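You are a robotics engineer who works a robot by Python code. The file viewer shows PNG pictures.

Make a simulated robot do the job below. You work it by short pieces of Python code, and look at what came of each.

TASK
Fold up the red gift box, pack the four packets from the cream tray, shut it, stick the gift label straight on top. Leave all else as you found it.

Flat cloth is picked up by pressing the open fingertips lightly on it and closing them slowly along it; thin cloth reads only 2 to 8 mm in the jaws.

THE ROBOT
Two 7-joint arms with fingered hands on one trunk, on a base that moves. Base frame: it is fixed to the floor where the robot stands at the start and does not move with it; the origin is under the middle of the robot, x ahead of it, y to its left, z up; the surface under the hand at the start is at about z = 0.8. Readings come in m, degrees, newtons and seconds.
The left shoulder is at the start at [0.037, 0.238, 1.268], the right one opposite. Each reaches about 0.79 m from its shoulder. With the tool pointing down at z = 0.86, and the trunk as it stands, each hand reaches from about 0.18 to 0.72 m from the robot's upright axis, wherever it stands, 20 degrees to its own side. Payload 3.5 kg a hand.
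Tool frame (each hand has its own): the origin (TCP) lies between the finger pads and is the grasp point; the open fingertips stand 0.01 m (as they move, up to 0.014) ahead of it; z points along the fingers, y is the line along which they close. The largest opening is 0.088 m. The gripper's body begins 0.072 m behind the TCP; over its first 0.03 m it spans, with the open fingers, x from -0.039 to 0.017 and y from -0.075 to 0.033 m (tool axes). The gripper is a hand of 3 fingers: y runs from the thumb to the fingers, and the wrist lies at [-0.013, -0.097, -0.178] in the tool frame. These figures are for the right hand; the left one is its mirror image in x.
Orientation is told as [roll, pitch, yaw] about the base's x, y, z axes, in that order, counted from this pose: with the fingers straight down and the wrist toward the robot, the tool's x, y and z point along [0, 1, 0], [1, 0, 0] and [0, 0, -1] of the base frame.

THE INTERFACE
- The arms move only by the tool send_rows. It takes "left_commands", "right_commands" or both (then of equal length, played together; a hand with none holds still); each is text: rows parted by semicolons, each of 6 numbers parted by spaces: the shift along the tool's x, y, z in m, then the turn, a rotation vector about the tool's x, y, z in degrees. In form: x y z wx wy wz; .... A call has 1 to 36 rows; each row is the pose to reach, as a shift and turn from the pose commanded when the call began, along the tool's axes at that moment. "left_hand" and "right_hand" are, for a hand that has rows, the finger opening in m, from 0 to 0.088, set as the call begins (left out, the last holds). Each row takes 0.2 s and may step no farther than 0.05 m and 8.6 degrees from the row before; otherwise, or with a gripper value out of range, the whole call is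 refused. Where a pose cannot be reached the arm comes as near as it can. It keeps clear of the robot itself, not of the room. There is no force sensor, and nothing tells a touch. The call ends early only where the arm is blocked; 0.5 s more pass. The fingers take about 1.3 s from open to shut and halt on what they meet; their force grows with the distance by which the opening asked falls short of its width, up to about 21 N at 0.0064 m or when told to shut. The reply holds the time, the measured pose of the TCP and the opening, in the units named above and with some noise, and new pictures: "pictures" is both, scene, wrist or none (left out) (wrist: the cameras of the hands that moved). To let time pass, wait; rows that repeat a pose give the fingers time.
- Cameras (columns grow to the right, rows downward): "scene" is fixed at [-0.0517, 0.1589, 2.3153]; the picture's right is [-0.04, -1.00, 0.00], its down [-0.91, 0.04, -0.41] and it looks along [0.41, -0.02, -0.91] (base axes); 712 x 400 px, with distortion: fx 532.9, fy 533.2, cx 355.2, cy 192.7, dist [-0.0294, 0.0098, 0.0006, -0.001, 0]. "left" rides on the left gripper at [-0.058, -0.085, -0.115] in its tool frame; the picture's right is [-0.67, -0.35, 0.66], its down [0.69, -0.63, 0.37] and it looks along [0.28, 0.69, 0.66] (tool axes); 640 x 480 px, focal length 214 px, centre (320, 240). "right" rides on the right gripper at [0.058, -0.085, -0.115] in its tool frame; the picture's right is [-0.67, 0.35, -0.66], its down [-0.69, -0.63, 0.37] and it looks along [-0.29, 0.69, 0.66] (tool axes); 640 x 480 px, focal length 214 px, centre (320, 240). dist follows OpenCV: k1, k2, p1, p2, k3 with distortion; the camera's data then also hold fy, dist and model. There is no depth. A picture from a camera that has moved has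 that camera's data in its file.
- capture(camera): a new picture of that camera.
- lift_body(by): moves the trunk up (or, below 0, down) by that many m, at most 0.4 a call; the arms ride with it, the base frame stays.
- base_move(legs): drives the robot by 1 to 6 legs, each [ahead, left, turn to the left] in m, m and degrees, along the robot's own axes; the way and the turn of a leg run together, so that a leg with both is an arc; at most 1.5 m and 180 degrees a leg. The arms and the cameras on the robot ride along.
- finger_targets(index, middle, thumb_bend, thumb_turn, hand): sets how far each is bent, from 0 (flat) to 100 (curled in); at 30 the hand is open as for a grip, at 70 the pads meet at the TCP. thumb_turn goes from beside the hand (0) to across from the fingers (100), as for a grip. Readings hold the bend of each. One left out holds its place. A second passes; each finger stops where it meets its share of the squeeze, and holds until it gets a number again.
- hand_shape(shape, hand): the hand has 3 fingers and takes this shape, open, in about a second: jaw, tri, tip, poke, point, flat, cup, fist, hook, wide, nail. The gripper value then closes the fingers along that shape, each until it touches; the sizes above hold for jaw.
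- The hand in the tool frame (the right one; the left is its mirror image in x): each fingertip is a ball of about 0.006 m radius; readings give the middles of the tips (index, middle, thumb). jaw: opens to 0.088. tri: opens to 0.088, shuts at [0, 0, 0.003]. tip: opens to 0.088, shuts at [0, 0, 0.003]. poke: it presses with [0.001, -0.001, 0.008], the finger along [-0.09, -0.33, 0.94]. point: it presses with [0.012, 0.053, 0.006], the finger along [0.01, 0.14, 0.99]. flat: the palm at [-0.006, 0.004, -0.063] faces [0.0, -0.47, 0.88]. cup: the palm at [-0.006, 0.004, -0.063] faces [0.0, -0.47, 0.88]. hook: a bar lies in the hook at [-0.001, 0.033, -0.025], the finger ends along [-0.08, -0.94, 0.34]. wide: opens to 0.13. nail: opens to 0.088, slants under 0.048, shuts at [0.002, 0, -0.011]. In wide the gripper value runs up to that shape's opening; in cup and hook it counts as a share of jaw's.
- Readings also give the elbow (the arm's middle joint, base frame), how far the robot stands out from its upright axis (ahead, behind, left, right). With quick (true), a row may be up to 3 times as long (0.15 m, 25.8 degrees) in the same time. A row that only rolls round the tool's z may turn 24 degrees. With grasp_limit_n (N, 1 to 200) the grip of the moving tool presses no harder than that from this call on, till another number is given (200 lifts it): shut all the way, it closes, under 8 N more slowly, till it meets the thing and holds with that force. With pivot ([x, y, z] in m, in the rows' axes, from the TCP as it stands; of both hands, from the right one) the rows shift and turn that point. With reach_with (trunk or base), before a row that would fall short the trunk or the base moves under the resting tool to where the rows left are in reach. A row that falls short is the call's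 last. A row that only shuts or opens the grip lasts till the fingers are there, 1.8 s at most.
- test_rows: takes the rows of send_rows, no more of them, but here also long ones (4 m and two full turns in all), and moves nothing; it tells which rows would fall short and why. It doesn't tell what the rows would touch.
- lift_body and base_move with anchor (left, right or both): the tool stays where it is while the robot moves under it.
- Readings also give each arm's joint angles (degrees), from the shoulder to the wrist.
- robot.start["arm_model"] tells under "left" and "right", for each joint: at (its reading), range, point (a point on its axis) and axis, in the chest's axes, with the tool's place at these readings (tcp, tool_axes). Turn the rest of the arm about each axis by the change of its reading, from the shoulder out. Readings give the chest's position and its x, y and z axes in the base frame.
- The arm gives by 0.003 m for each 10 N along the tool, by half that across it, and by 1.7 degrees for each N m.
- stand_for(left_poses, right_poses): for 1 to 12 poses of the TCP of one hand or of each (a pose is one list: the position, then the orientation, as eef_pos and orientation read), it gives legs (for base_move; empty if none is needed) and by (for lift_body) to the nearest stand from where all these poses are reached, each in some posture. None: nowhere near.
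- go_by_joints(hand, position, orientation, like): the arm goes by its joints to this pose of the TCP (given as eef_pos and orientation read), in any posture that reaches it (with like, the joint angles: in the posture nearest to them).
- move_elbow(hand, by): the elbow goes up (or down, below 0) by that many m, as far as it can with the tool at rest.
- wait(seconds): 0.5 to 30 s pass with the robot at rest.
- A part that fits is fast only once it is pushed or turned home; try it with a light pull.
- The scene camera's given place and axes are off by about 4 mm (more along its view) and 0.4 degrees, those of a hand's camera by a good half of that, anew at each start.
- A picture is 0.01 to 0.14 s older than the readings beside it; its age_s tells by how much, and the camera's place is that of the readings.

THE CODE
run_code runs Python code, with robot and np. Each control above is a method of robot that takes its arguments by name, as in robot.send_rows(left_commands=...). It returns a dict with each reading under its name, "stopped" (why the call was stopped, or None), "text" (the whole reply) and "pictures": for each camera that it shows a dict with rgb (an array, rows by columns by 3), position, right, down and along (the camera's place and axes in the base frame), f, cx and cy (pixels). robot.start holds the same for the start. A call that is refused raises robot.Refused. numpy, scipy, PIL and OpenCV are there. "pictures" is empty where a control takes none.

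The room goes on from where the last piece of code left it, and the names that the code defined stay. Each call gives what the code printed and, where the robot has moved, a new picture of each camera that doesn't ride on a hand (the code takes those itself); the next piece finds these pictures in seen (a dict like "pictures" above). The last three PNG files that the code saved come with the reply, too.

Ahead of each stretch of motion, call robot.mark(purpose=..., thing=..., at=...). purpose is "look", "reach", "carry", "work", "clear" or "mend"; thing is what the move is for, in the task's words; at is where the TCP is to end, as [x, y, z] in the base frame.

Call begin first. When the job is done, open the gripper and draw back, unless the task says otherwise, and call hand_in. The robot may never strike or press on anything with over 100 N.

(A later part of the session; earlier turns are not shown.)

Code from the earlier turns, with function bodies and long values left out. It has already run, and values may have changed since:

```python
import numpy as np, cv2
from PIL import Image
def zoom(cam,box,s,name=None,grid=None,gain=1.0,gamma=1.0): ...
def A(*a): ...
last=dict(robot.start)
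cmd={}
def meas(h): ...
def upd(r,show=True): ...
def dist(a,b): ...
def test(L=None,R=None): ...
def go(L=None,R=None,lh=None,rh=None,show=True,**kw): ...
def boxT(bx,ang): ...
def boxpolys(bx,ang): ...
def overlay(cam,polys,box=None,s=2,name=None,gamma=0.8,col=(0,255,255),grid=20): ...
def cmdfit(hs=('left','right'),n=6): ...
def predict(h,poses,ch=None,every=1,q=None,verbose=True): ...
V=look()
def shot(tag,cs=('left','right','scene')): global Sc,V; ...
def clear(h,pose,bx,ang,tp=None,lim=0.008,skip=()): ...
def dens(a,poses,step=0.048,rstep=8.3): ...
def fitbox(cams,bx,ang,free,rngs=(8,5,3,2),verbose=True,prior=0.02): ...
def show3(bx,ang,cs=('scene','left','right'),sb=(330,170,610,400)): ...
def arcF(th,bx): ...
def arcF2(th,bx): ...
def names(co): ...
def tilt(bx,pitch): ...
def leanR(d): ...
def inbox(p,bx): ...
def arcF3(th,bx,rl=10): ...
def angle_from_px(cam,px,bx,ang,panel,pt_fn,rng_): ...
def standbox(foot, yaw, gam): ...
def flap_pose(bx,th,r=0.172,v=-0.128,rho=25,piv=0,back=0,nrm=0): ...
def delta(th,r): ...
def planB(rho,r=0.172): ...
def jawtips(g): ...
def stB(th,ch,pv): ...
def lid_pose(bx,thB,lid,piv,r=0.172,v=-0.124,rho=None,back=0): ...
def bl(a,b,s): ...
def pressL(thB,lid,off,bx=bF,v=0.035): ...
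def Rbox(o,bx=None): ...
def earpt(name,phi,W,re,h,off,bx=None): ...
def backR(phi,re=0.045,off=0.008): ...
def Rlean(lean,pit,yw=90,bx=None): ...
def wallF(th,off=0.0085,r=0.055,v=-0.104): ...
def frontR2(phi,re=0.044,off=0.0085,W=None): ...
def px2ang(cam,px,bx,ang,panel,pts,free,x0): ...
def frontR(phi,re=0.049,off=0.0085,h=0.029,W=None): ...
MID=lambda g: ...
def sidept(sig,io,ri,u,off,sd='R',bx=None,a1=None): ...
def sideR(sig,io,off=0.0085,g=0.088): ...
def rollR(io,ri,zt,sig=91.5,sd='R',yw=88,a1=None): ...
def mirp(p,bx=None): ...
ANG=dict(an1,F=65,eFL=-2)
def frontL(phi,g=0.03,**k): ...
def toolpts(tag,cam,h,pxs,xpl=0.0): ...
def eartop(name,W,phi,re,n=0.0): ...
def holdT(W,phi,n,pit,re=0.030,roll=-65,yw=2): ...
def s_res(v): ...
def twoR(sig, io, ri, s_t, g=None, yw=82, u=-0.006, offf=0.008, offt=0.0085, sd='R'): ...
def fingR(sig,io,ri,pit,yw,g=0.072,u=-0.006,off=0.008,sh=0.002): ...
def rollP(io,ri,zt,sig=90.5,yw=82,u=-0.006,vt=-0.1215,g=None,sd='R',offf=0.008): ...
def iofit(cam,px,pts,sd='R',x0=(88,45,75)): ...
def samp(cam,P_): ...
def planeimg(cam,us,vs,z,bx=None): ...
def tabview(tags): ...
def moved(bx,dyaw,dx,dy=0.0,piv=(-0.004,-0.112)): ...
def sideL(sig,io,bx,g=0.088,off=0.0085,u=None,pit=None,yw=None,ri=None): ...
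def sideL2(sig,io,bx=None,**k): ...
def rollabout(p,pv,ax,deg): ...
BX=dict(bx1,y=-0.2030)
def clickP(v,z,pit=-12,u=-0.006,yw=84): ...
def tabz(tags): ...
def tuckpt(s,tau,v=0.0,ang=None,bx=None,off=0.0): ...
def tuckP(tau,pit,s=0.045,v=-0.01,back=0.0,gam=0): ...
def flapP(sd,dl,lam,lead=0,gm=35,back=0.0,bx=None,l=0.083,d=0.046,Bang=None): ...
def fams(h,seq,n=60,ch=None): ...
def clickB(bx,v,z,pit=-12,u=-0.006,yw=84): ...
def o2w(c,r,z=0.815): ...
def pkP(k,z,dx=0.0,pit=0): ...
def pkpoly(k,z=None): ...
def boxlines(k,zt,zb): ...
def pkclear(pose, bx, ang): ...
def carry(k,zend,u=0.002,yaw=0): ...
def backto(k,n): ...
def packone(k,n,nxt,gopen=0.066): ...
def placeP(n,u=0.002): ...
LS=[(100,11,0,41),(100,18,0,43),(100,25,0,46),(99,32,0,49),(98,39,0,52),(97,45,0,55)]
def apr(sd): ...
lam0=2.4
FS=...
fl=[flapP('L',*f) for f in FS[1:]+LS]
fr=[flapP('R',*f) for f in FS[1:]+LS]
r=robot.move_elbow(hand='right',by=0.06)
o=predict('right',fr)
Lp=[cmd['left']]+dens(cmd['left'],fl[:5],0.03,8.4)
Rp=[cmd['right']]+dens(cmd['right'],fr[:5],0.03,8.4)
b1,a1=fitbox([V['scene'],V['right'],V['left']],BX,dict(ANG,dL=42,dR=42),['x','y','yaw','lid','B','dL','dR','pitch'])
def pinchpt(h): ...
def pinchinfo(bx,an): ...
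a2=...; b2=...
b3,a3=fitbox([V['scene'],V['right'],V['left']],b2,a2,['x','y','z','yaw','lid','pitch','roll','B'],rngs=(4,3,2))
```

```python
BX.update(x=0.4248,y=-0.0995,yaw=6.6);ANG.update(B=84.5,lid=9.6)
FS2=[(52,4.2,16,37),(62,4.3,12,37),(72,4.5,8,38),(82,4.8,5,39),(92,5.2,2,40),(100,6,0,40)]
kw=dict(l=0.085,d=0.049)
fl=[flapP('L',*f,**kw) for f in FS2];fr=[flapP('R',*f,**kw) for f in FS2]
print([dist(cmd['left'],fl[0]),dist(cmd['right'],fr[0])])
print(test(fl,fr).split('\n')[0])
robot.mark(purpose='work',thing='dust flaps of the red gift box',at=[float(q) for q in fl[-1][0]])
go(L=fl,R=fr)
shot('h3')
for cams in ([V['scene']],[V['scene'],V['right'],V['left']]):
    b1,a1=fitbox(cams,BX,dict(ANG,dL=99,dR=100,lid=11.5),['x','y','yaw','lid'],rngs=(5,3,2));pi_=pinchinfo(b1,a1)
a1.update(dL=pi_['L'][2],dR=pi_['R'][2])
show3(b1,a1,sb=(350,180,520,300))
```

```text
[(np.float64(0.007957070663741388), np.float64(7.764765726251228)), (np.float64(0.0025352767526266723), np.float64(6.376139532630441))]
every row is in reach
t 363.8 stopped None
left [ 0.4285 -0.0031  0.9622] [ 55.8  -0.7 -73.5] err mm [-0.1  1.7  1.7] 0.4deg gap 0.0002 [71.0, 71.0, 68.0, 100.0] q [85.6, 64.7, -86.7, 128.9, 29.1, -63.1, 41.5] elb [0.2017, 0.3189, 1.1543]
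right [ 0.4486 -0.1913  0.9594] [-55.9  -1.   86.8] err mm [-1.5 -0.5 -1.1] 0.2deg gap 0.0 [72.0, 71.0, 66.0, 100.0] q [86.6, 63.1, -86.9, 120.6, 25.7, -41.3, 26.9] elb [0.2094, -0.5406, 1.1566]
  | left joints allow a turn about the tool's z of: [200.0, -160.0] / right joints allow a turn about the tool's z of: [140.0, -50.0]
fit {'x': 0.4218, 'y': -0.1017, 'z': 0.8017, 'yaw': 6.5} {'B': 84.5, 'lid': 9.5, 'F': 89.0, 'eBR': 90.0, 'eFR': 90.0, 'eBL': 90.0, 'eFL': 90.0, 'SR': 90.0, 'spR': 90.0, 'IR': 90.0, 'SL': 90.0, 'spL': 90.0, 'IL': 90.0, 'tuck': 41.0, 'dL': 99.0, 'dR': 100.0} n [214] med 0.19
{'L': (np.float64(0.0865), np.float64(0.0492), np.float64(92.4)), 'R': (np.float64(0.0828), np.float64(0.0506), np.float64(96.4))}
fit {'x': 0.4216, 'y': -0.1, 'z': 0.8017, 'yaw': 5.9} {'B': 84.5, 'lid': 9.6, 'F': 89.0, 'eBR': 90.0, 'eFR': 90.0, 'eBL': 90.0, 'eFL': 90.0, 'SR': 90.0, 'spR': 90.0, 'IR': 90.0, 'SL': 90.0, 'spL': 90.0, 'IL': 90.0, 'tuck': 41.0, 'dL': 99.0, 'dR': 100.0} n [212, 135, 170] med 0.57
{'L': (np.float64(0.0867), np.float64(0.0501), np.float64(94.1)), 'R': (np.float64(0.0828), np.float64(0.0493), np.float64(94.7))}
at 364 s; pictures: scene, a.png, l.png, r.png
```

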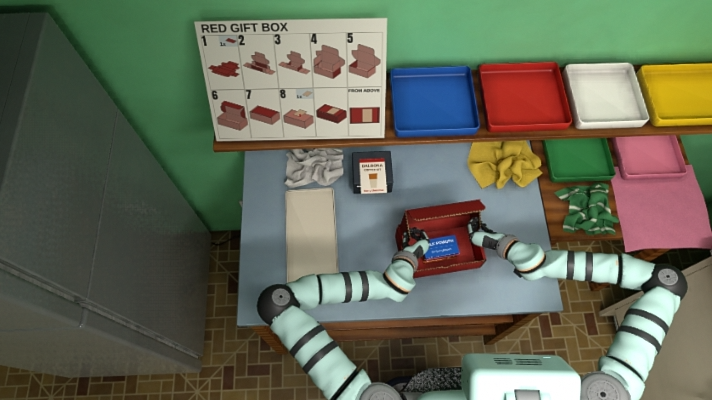

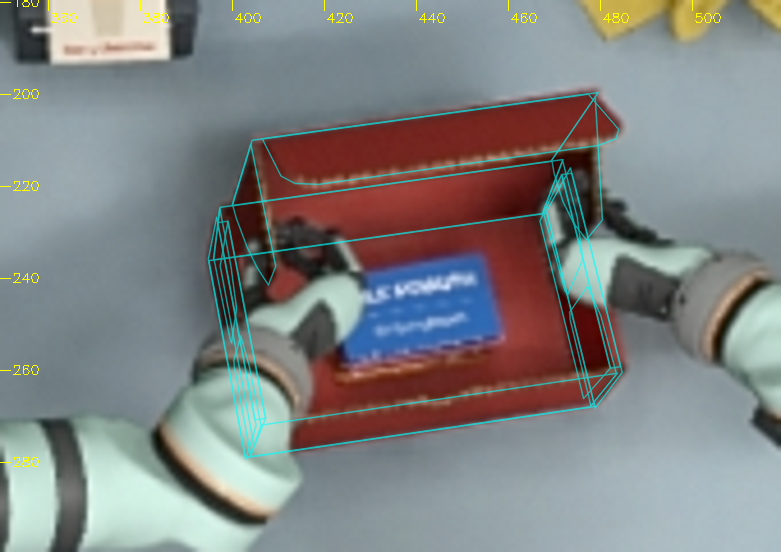

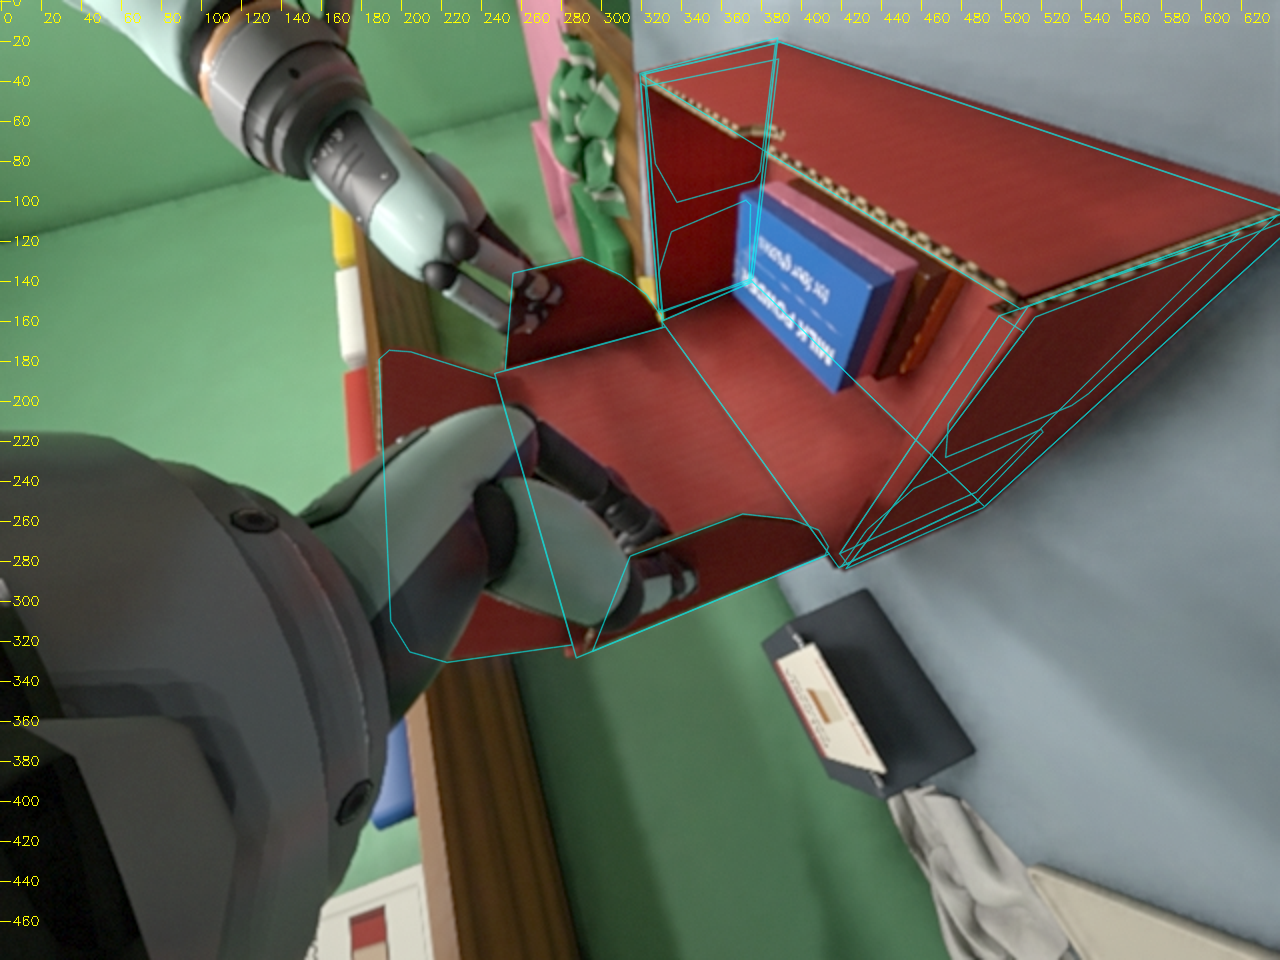

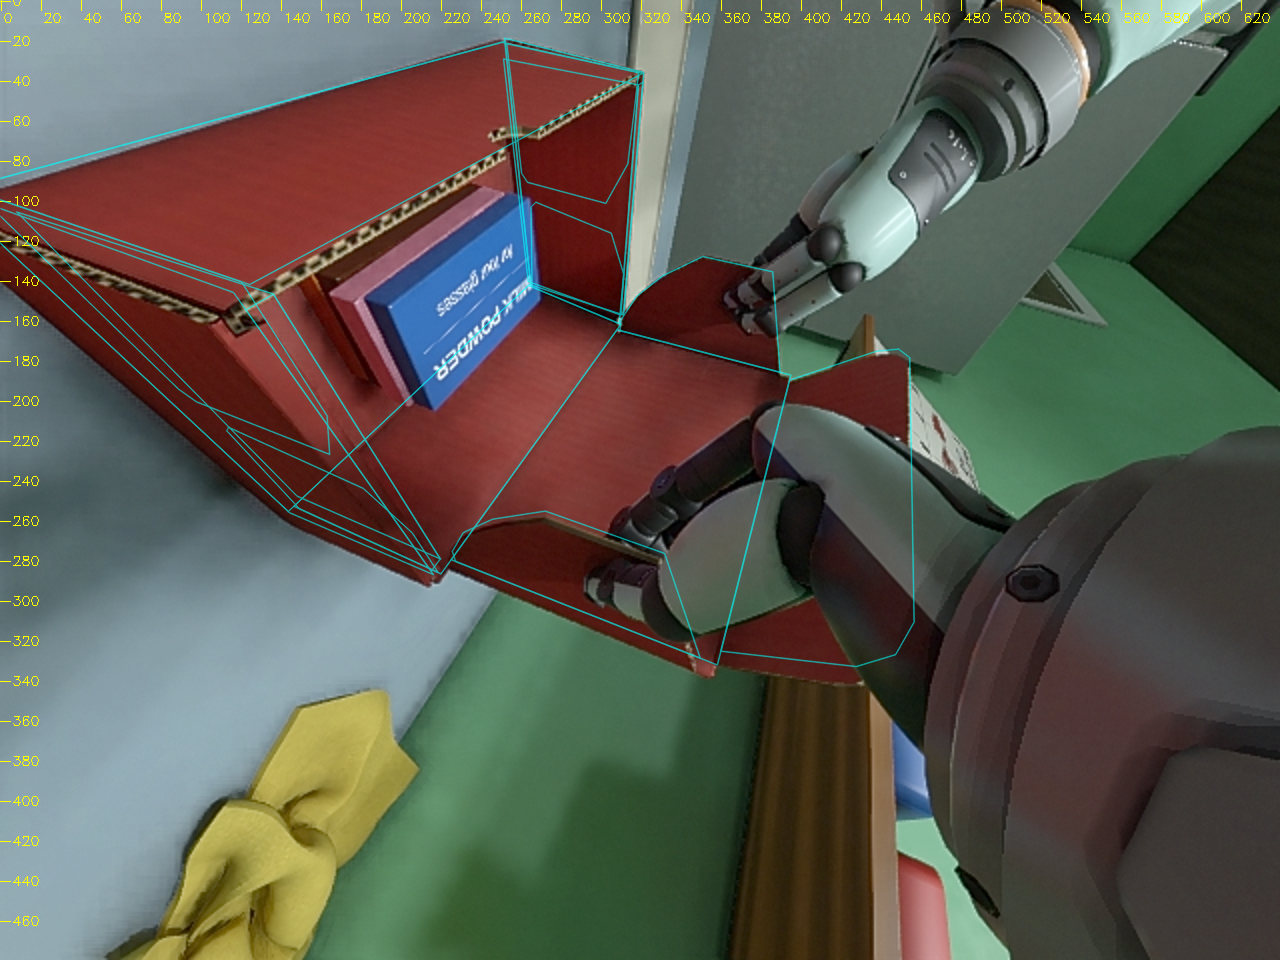

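```python
BX.update(x=0.4218,y=-0.1006,yaw=6.2);ANG.update(B=84.5,lid=9.6)
kw=dict(l=0.0845,d=0.050)
LS=[(102,9,-1,41),(103,16,-2,43),(103,23,-2,46),(103,29,-2,48),(102,34,-2,50)]
fl=[flapP('L',*f,**kw) for f in LS];fr=[flapP('R',*f,**kw) for f in LS]
print([dist(cmd['left'],fl[0]),dist(cmd['right'],fr[0])])
print(test(fl,fr).split('\n')[0])
robot.mark(purpose='work',thing='lid of the red gift box',at=[float(q) for q in fl[-1][0]])
go(L=fl,R=fr)
shot('h4')
for cams in ([V['scene']],[V['scene'],V['right'],V['left']]):
    b1,a1=fitbox(cams,BX,dict(ANG,dL=97,dR=97,lid=38),['x','y','yaw','lid','B'],rngs=(5,3,2));pi_=pinchinfo(b1,a1)
a1.update(dL=pi_['L'][2],dR=pi_['R'][2])
show3(b1,a1,sb=(350,180,520,300))
```

```text
[(np.float64(0.008545815743115344), np.float64(2.1180133556956293)), (np.float64(0.009312801129143684), np.float64(2.456471882248683))]
every row is in reach
t 365.2 stopped None
left [ 0.3931 -0.0122  0.9237] [ 73.8  -5.7 -75.3] err mm [-2.2 -1.   0.8] 0.3deg gap 0.0002 [71.0, 71.0, 68.0, 100.0] q [69.2, 57.7, -90.4, 131.3, -4.4, -80.0, 51.6] elb [0.1956, 0.3143, 1.0735]
right [ 0.4116 -0.1939  0.9226] [-73.5  -5.3  87.9] err mm [-3.5 -0.3 -0.3] 0.3deg gap 0.0 [72.0, 72.0, 66.0, 100.0] q [62.0, 60.0, -79.1, 125.8, -13.8, -51.6, 37.5] elb [0.1772, -0.5595, 1.0593]
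  | left joints allow a turn about the tool's z of: [170.0, -150.0] / right joints allow a turn about the tool's z of: [140.0, -140.0]
fit {'x': 0.4182, 'y': -0.1022, 'z': 0.8017, 'yaw': 6.0} {'B': 86.8, 'lid': 35.0, 'F': 89.0, 'eBR': 90.0, 'eFR': 90.0, 'eBL': 90.0, 'eFL': 90.0, 'SR': 90.0, 'spR': 90.0, 'IR': 90.0, 'SL': 90.0, 'spL': 90.0, 'IL': 90.0, 'tuck': 41.0, 'dL': 97.0, 'dR': 97.0} n [206] med 0.22
{'L': (np.float64(0.0823), np.float64(0.0494), np.float64(98.5)), 'R': (np.float64(0.081), np.float64(0.0505), np.float64(97.3))}
fit {'x': 0.419, 'y': -0.1019, 'z': 0.8017, 'yaw': 5.3} {'B': 84.5, 'lid': 37.8, 'F': 89.0, 'eBR': 90.0, 'eFR': 90.0, 'eBL': 90.0, 'eFL': 90.0, 'SR': 90.0, 'spR': 90.0, 'IR': 90.0, 'SL': 90.0, 'spL': 90.0, 'IL': 90.0, 'tuck': 41.0, 'dL': 97.0, 'dR': 97.0} n [182, 157, 197] med 0.55
{'L': (np.float64(0.0856), np.float64(0.0527), np.float64(98.4)), 'R': (np.float64(0.0832), np.float64(0.0519), np.float64(96.6))}
at 365 s; pictures: scene, a.png, l.png, r.png
```

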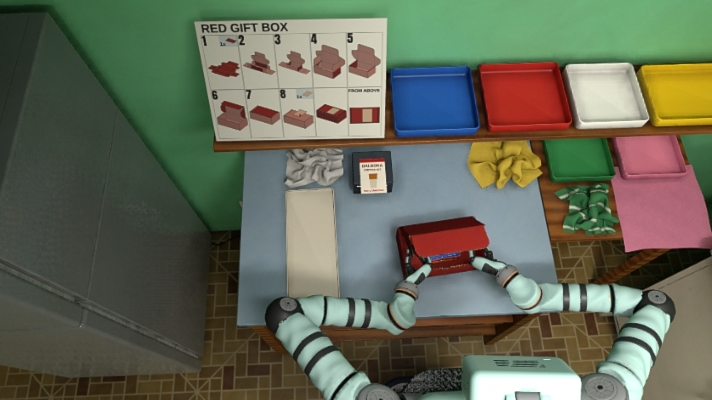

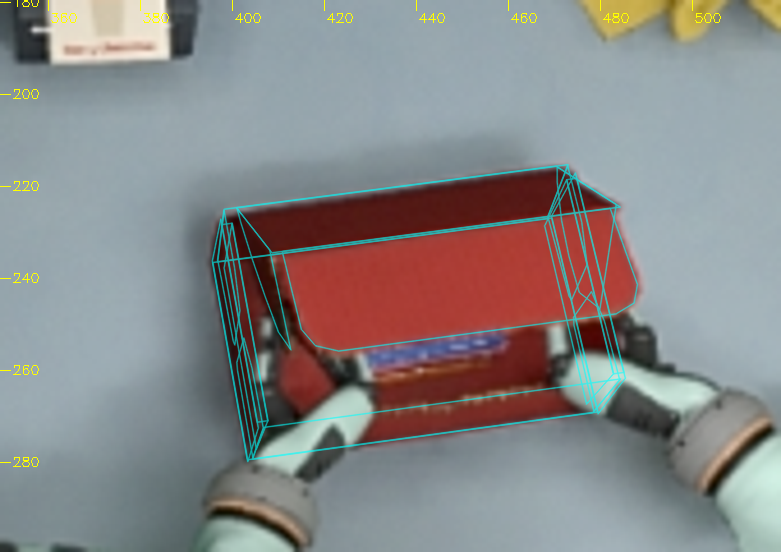

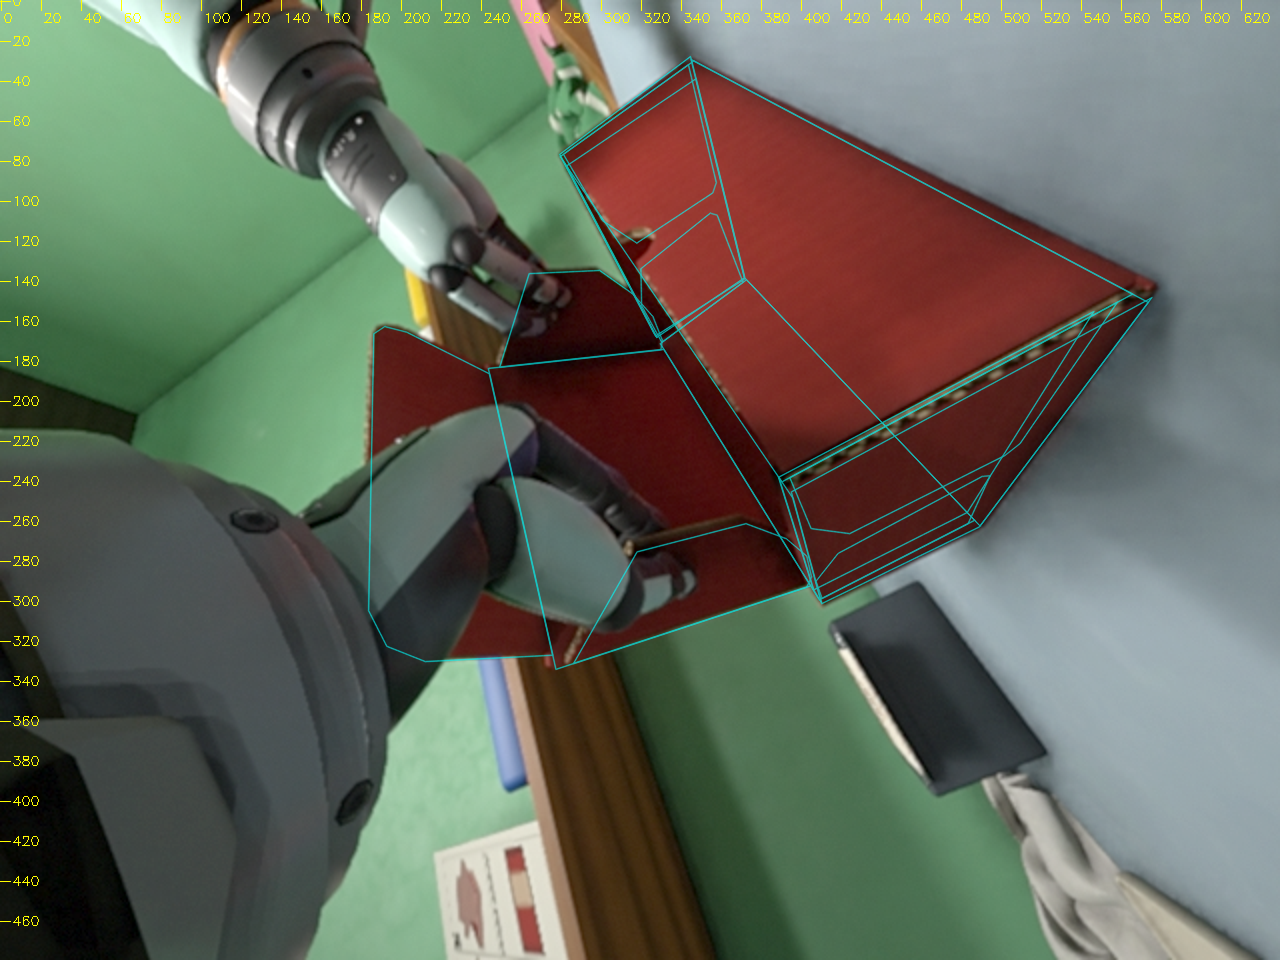

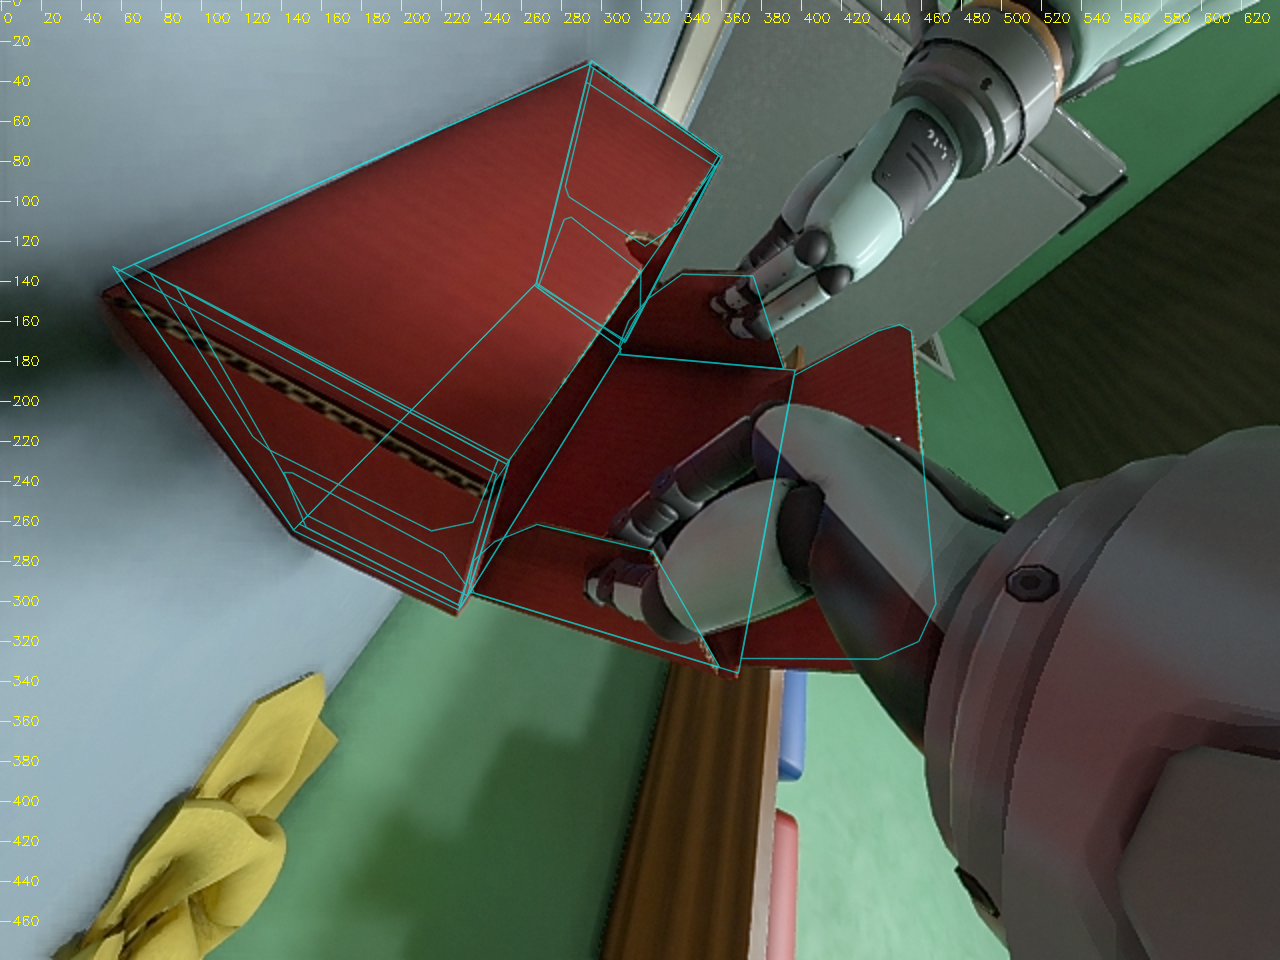

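```python
BX.update(x=0.419,y=-0.1018,yaw=5.9);ANG.update(B=85.5)
kw=dict(l=0.0835,d=0.051)
LS=[(102,38.5,-2,52),(101,43.5,-2,54),(98,47.5,0,56),(93,48,3,56),(91.5,48,4,56)]
fl=[flapP('L',*f,**kw) for f in LS];fr=[flapP('R',*f,**kw) for f in LS]
print([dist(cmd['left'],fl[0]),dist(cmd['right'],fr[0])])
an=dict(ANG,lid=52,dL=90,dR=90)
print(clear('left',fl[-1],BX,an,None,0.02),'|',clear('right',fr[-1],BX,an,None,0.02))
print(test(fl,fr).split('\n')[0])
robot.mark(purpose='work',thing='lid of the red gift box',at=[float(q) for q in fl[-1][0]])
go(L=fl,R=fr)
shot('h5')
for cams in ([V['scene']],[V['scene'],V['right'],V['left']]):
    b1,a1=fitbox(cams,BX,dict(an,lid=50),['x','y','yaw','lid'],rngs=(5,3,2));pi_=pinchinfo(b1,a1)
show3(b1,a1,sb=(350,180,520,300))
```

```text
[(np.float64(0.01102260538454106), np.float64(2.5954967537103903)), (np.float64(0.011633045517282734), np.float64(2.5475800051455613))]
index3/dL:-3 middle3/dL:-3 thumb3/dL:-1 middle2/dL:3 index2/dL:4 index1/F:7 thumb1/SL:9 thumb3/IL:9 thumb3/SL:9 thumb3/spL:9 index2/F:10 thumb1/F:10 thumb2/F:10 thumb2/SL:10 thumb2/spL:10 index3/IL:11 index3/spL:11 thumb1/spL:11 thumb1/eFL:12 thumb2/eFL:12 thumb2/IL:13 thumb3/F:13 thumb3/eFL:13 index3/SL:14 thumb1/IL:14 index2/IL:15 index2/spL:15 index3/eFL:16 thumb2/dL:16 index1/dL:17 palm/F:17 index2/eFL:19 index2/SL:20 middle1/dL:20 | middle3/dR:-6 index3/dR:-5 middle2/dR:0 thumb3/dR:1 index2/dR:2 index1/F:6 index3/IR:7 index3/spR:7 thumb3/SR:8 thumb3/spR:8 index2/F:9 thumb1/SR:9 thumb3/IR:9 thumb1/F:10 thumb2/SR:10 thumb2/spR:10 index3/SR:11 thumb1/spR:11 thumb2/F:11 index2/IR:12 index2/spR:12 thumb1/eFR:12 thumb3/eFR:12 index3/eFR:13 thumb2/IR:13 thumb2/eFR:13 thumb1/IR:14 thumb3/F:14 thumb2/dR:16 index1/dR:17 index2/SR:17 index2/eFR:17 palm/F:17 middle1/dR:18
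every row is in reach
t 366.7 stopped None
left [ 0.38   -0.0057  0.8997] [ 82.2  -4.2 -80.5] err mm [-2.2 -1.6  1.8] 0.4deg gap 0.0012 [71.0, 71.0, 68.0, 100.0] q [64.8, 58.0, -96.2, 128.0, -23.1, -77.6, 53.0] elb [0.1828, 0.3253, 1.054]
right [ 0.4006 -0.2044  0.8982] [-82.2  -4.1  92.2] err mm [-2.4  0.6  0.3] 0.3deg gap 0.0 [71.0, 71.0, 67.0, 100.0] q [53.2, 59.9, -78.8, 122.0, -37.9, -46.6, 42.5] elb [0.1525, -0.5697, 1.0296]
  | left joints allow a turn about the tool's z of: [180.0, -150.0] / right joints allow a turn about the tool's z of: [160.0, -170.0]
fit {'x': 0.4156, 'y': -0.1038, 'z': 0.8017, 'yaw': 6.5} {'B': 85.5, 'lid': 53.1, 'F': 89.0, 'eBR': 90.0, 'eFR': 90.0, 'eBL': 90.0, 'eFL': 90.0, 'SR': 90.0, 'spR': 90.0, 'IR': 90.0, 'SL': 90.0, 'spL': 90.0, 'IL': 90.0, 'tuck': 41.0, 'dL': 90.0, 'dR': 90.0} n [189] med 0.31
{'L': (np.float64(0.085), np.float64(0.0477), np.float64(88.4)), 'R': (np.float64(0.085), np.float64(0.049), np.float64(89.8))}
fit {'x': 0.4196, 'y': -0.1045, 'z': 0.8017, 'yaw': 6.0} {'B': 85.5, 'lid': 52.6, 'F': 89.0, 'eBR': 90.0, 'eFR': 90.0, 'eBL': 90.0, 'eFL': 90.0, 'SR': 90.0, 'spR': 90.0, 'IR': 90.0, 'SL': 90.0, 'spL': 90.0, 'IL': 90.0, 'tuck': 41.0, 'dL': 90.0, 'dR': 90.0} n [164, 153, 121] med 0.59
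{'L': (np.float64(0.0881), np.float64(0.0518), np.float64(87.5)), 'R': (np.float64(0.0868), np.float64(0.0519), np.float64(90.8))}
at 367 s; pictures: scene, a.png, l.png, r.png
```

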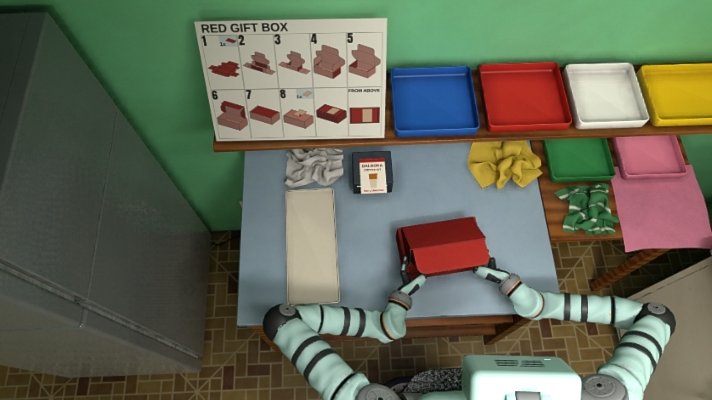

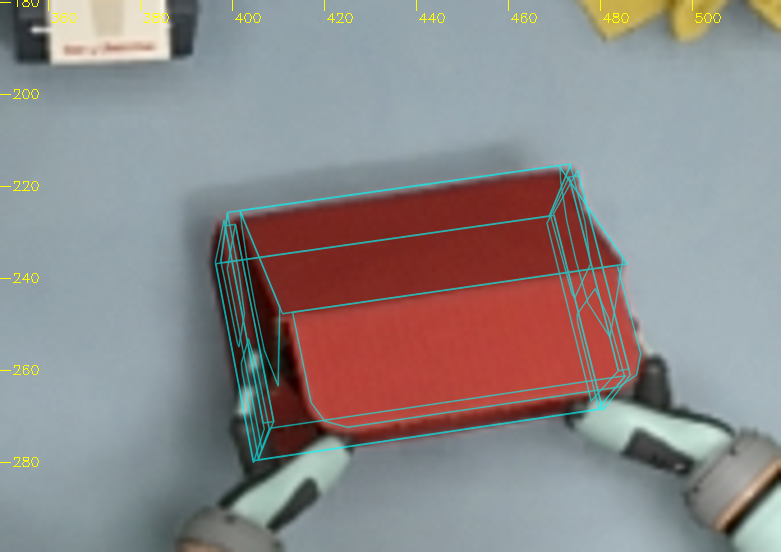

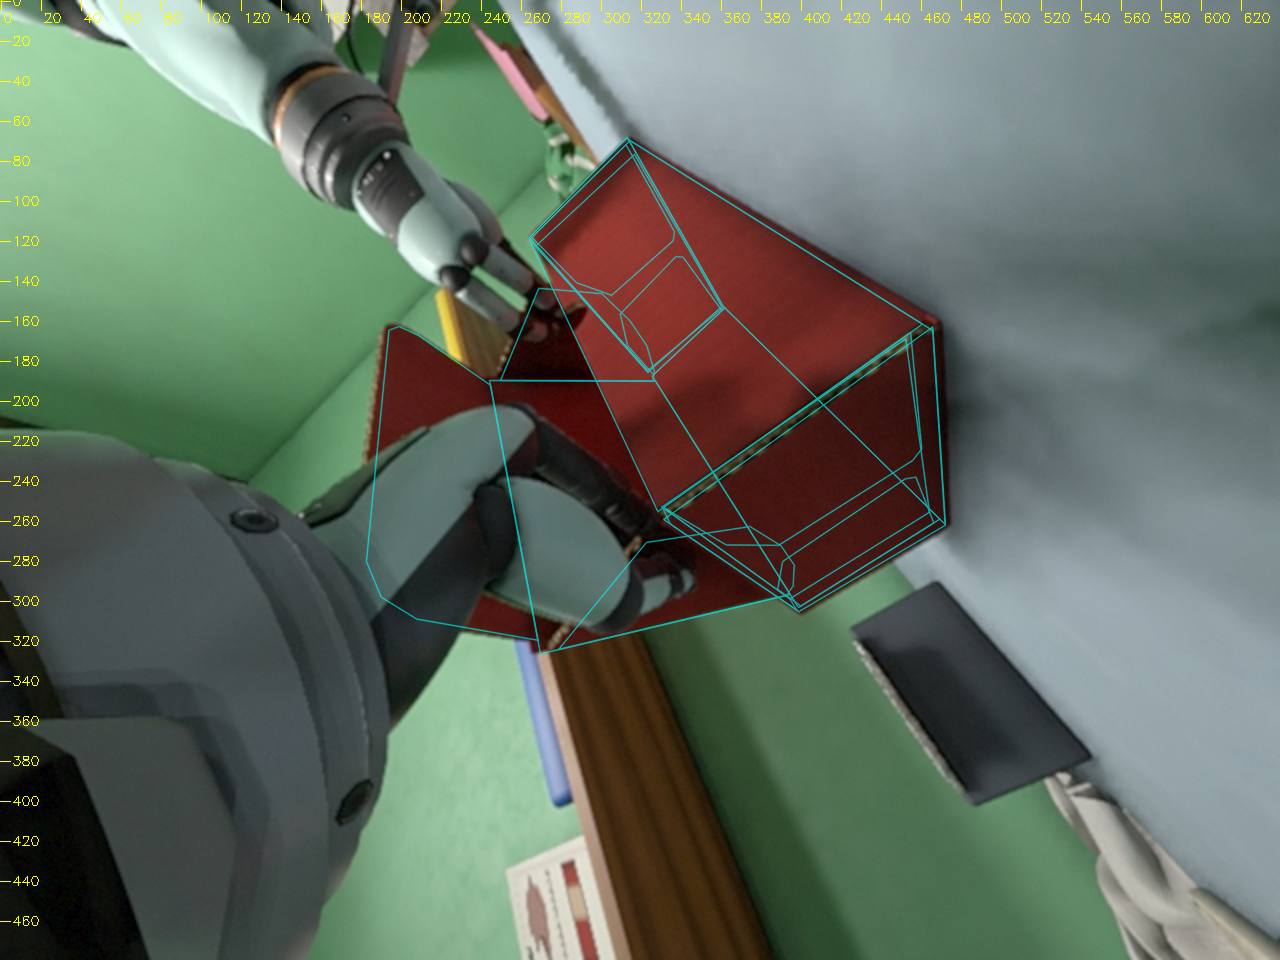

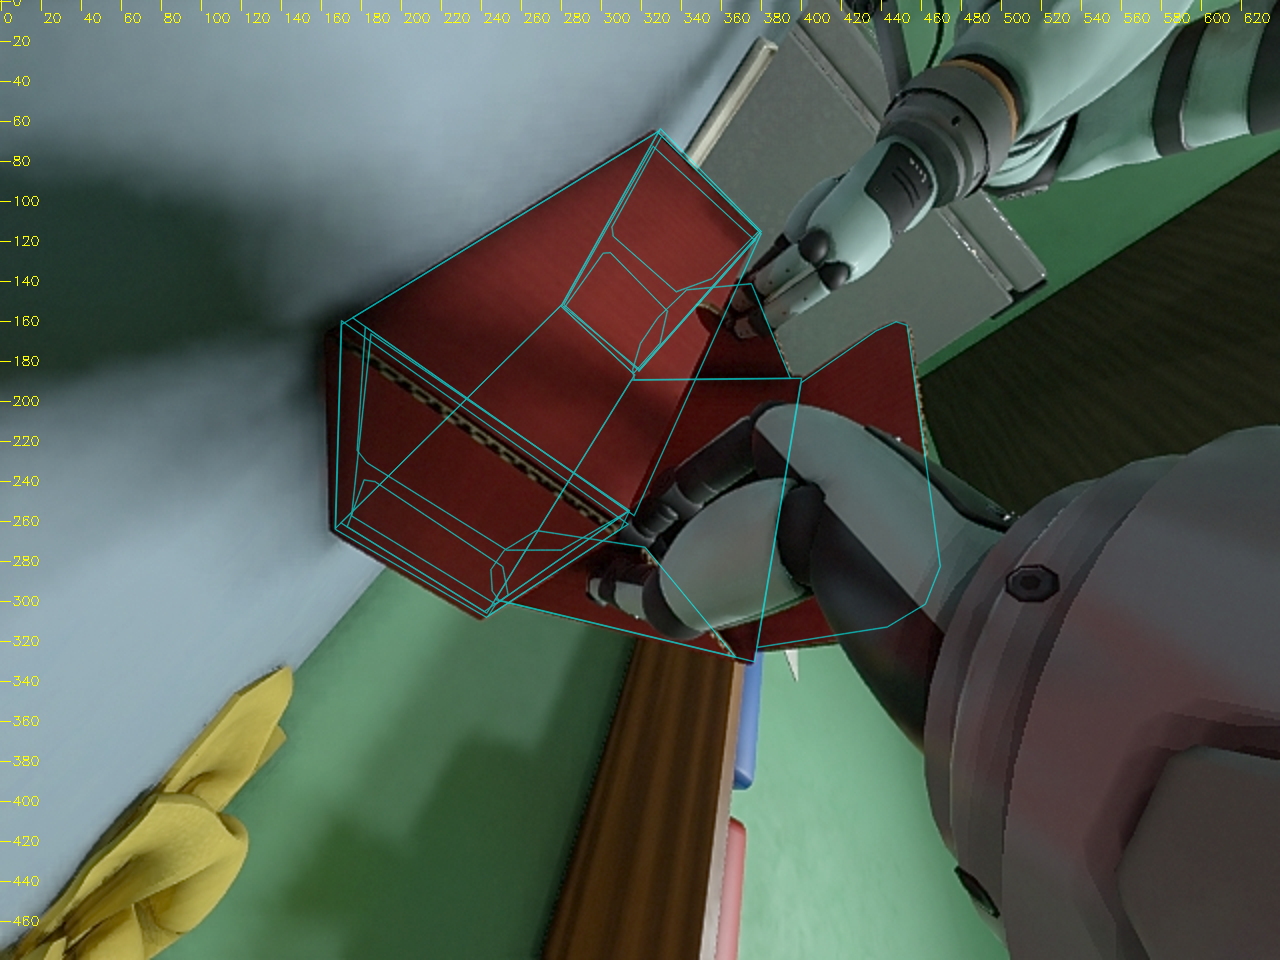

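```python
def backoff(p,d,dz=0): return (p[0]-p[1][:,2]*d+A(0,0,dz),p[1])
pl_,pr_=cmd['left'],cmd['right']
Lp=[pl_]+[backoff(pl_,d,z) for d,z in((0.006,0.001),(0.025,0.002),(0.05,0.003))];Rp=[pr_]+[backoff(pr_,d,z) for d,z in((0.006,0.001),(0.025,0.002),(0.05,0.003))]
print(test(Lp,Rp).split('\n')[0])
robot.mark(purpose='clear',thing='dust flaps of the red gift box',at=[float(q) for q in Lp[-1][0]])
go(L=Lp,R=Rp,lh=0.03,rh=0.03,grasp_limit_n=200)
shot('h6')
an=dict(a1,dL=89,dR=89,tuck=39)
for cams in ([V['scene']],[V['scene'],V['right'],V['left']]):
    b1,a1=fitbox(cams,dict(BX,x=0.417,y=-0.104),dict(an,lid=50),['x','y','yaw','lid','tuck','B'],rngs=(8,5,3,2))
show3(b1,a1,sb=(350,180,520,300))
```

```text
every row is in reach
t 369.4 stopped None
left [ 0.3337 -0.0128  0.907 ] [ 82.   -4.1 -80.3] err mm [ 0.3 -1.  -0.9] 0.2deg gap 0.0317 [57.0, 56.0, 55.0, 100.0] q [61.4, 57.2, -97.0, 136.5, -20.9, -86.6, 49.6] elb [0.1732, 0.3217, 1.0391]
right [ 0.3539 -0.2083  0.9096] [-81.5  -4.1  92.2] err mm [ 0.3 -0.9  1.7] 0.4deg gap 0.0294 [57.0, 56.0, 56.0, 100.0] q [50.8, 63.2, -80.8, 132.3, -34.6, -53.7, 39.2] elb [0.1352, -0.5807, 1.0331]
  | left joints allow a turn about the tool's z of: [180.0, -150.0] / right joints allow a turn about the tool's z of: [160.0, -180.0]
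fit {'x': 0.4189, 'y': -0.1033, 'z': 0.8017, 'yaw': 6.4} {'B': 88.1, 'lid': 51.6, 'F': 89.0, 'eBR': 90.0, 'eFR': 90.0, 'eBL': 90.0, 'eFL': 90.0, 'SR': 90.0, 'spR': 90.0, 'IR': 90.0, 'SL': 90.0, 'spL': 90.0, 'IL': 90.0, 'tuck': 112.7, 'dL': 89.0, 'dR': 89.0} n [210] med 0.20
fit {'x': 0.4223, 'y': -0.1055, 'z': 0.8017, 'yaw': 6.6} {'B': 90.6, 'lid': 18.9, 'F': 89.0, 'eBR': 90.0, 'eFR': 90.0, 'eBL': 90.0, 'eFL': 90.0, 'SR': 90.0, 'spR': 90.0, 'IR': 90.0, 'SL': 90.0, 'spL': 90.0, 'IL': 90.0, 'tuck': 46.0, 'dL': 89.0, 'dR': 89.0} n [290, 205, 175] med 0.61
at 369 s; pictures: scene, a.png, l.png, r.png
```

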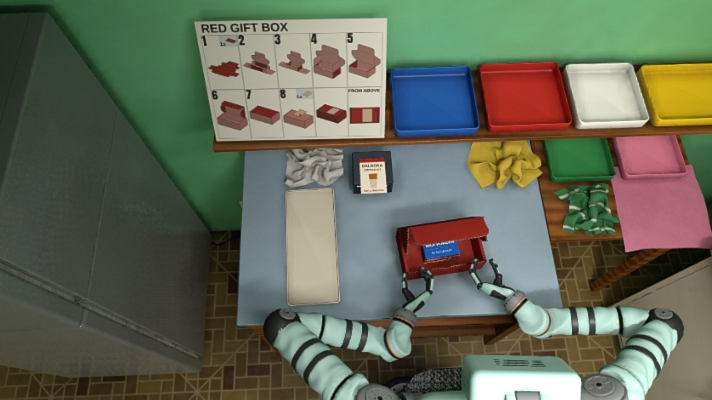

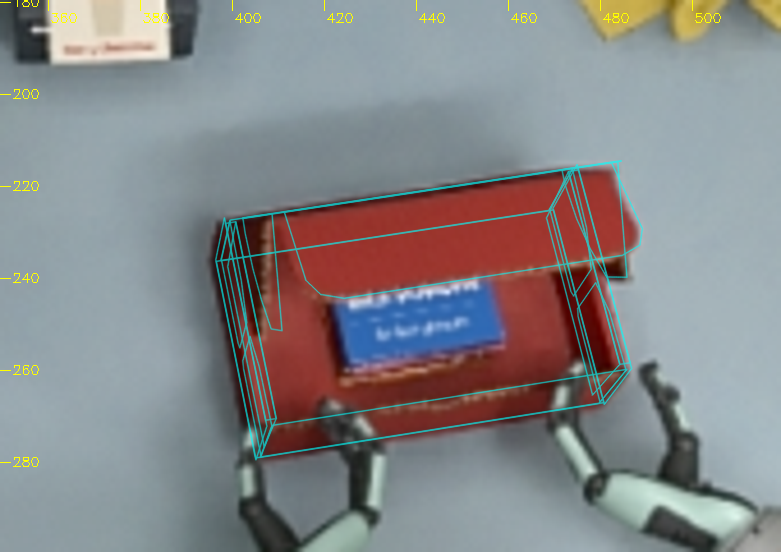

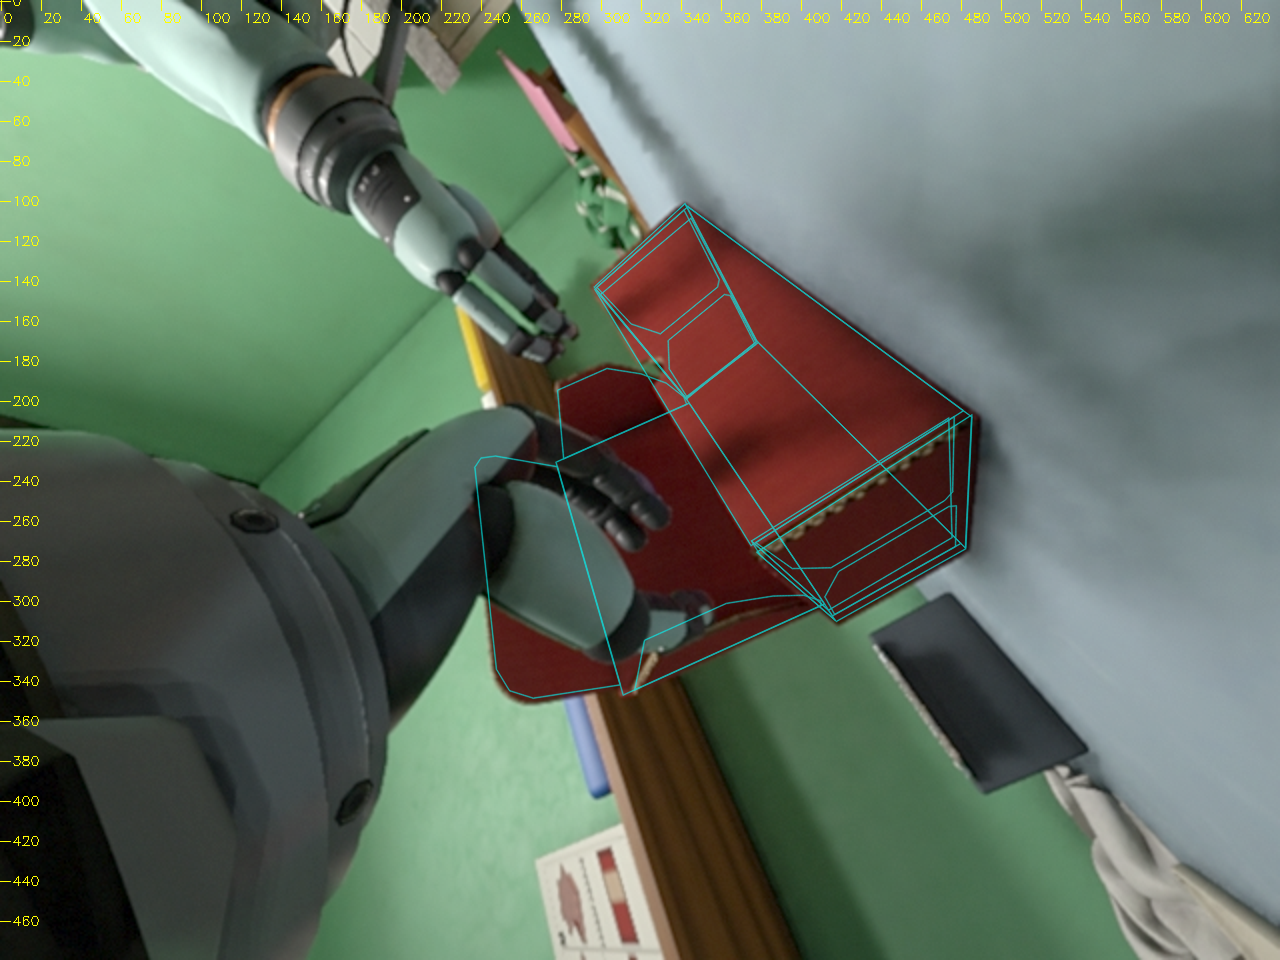

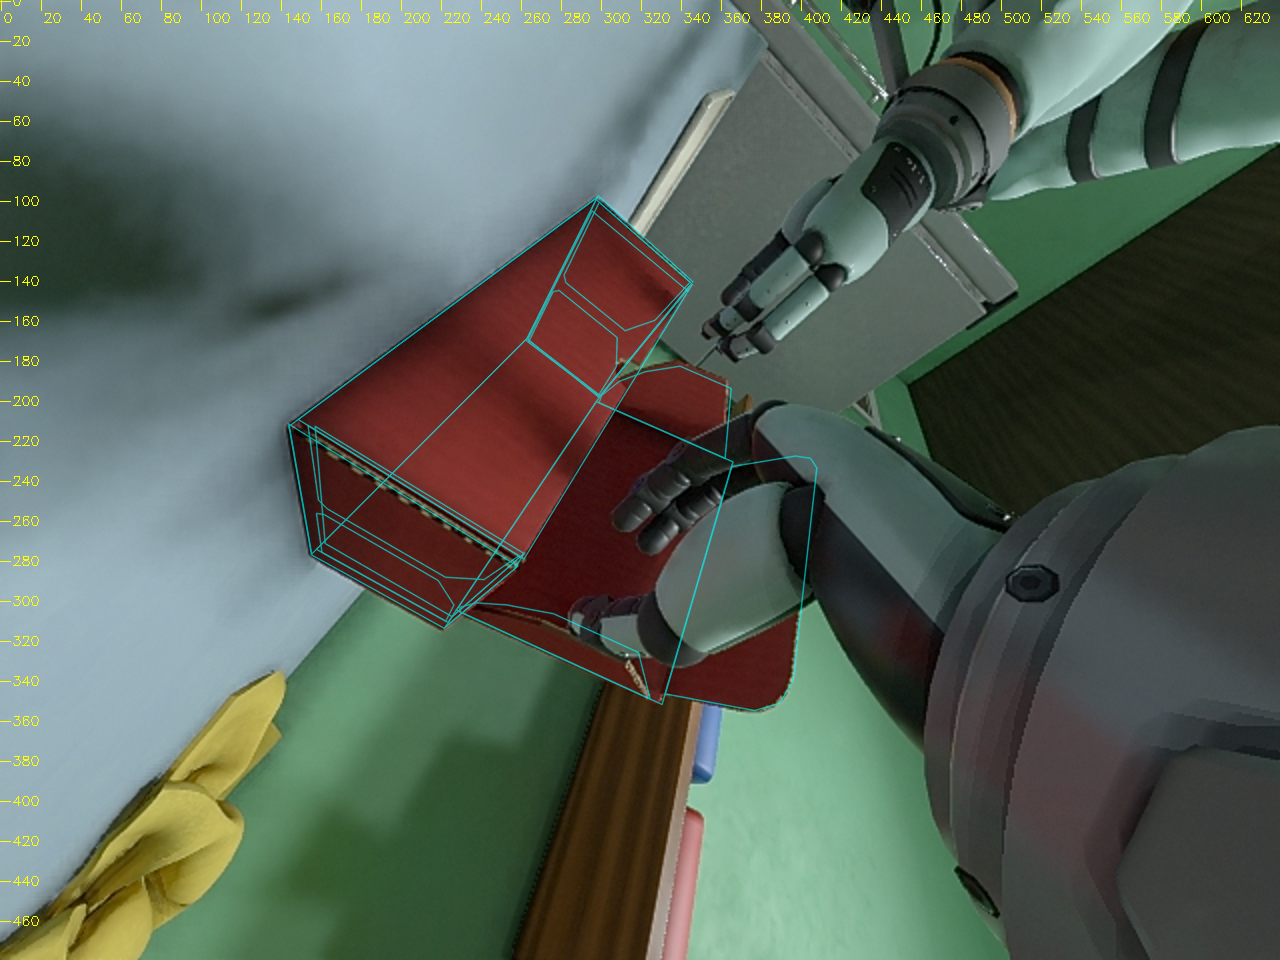

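```python
an=dict(ANG,B=88,lid=22,tuck=42,dL=78,dR=80)
b1,a1=fitbox([V['scene']],dict(BX,x=0.419,y=-0.1033,yaw=6.4),an,['x','y','yaw','lid','tuck','B'],rngs=(3,2,1.5))
b2,a2=fitbox([V['scene'],V['right'],V['left']],b1,an,['lid','tuck','B','dL','dR'],rngs=(4,3,2))
b2,a2=fitbox([V['scene'],V['right'],V['left']],b2,a2,['x','y','yaw','lid','tuck','B','dL','dR'],rngs=(2,2))
pl={k:v for k,v in boxpolys(b2,a2).items() if k in('lid','dL','dR','tuck','spL','spR','B')}
i1=zoom(V['left'],(280,260,440,370),5,gamma=0.55);i2=zoom(V['right'],(200,260,360,370),5,gamma=0.55)
Image.fromarray(np.hstack([i1,i2])).save('t.png')
overlay(V['left'],pl,(260,150,440,370),5,'l.png',gamma=0.55)
overlay(V['scene'],pl,(385,205,500,290),10,'a.png',gamma=0.7)
```

```text
fit {'x': 0.4189, 'y': -0.1035, 'z': 0.8017, 'yaw': 6.4} {'B': 88.5, 'lid': 20.9, 'F': 89.0, 'eBR': 90.0, 'eFR': 90.0, 'eBL': 90.0, 'eFL': 90.0, 'SR': 90.0, 'spR': 90.0, 'IR': 90.0, 'SL': 90.0, 'spL': 90.0, 'IL': 90.0, 'tuck': 48.5, 'dL': 78.0, 'dR': 80.0} n [301] med 0.23
fit {'x': 0.4189, 'y': -0.1035, 'z': 0.8017, 'yaw': 6.4} {'B': 88.6, 'lid': 20.8, 'F': 89.0, 'eBR': 90.0, 'eFR': 90.0, 'eBL': 90.0, 'eFL': 90.0, 'SR': 90.0, 'spR': 90.0, 'IR': 90.0, 'SL': 90.0, 'spL': 90.0, 'IL': 90.0, 'tuck': 45.8, 'dL': 75.2, 'dR': 83.9} n [325, 89, 212] med 0.40
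fit {'x': 0.422, 'y': -0.1036, 'z': 0.8017, 'yaw': 5.8} {'B': 90.7, 'lid': 18.9, 'F': 89.0, 'eBR': 90.0, 'eFR': 90.0, 'eBL': 90.0, 'eFL': 90.0, 'SR': 90.0, 'spR': 90.0, 'IR': 90.0, 'SL': 90.0, 'spL': 90.0, 'IL': 90.0, 'tuck': 44.6, 'dL': 75.2, 'dR': 85.3} n [322, 134, 212] med 0.48
at 369 s; pictures: t.png, l.png, a.png
```

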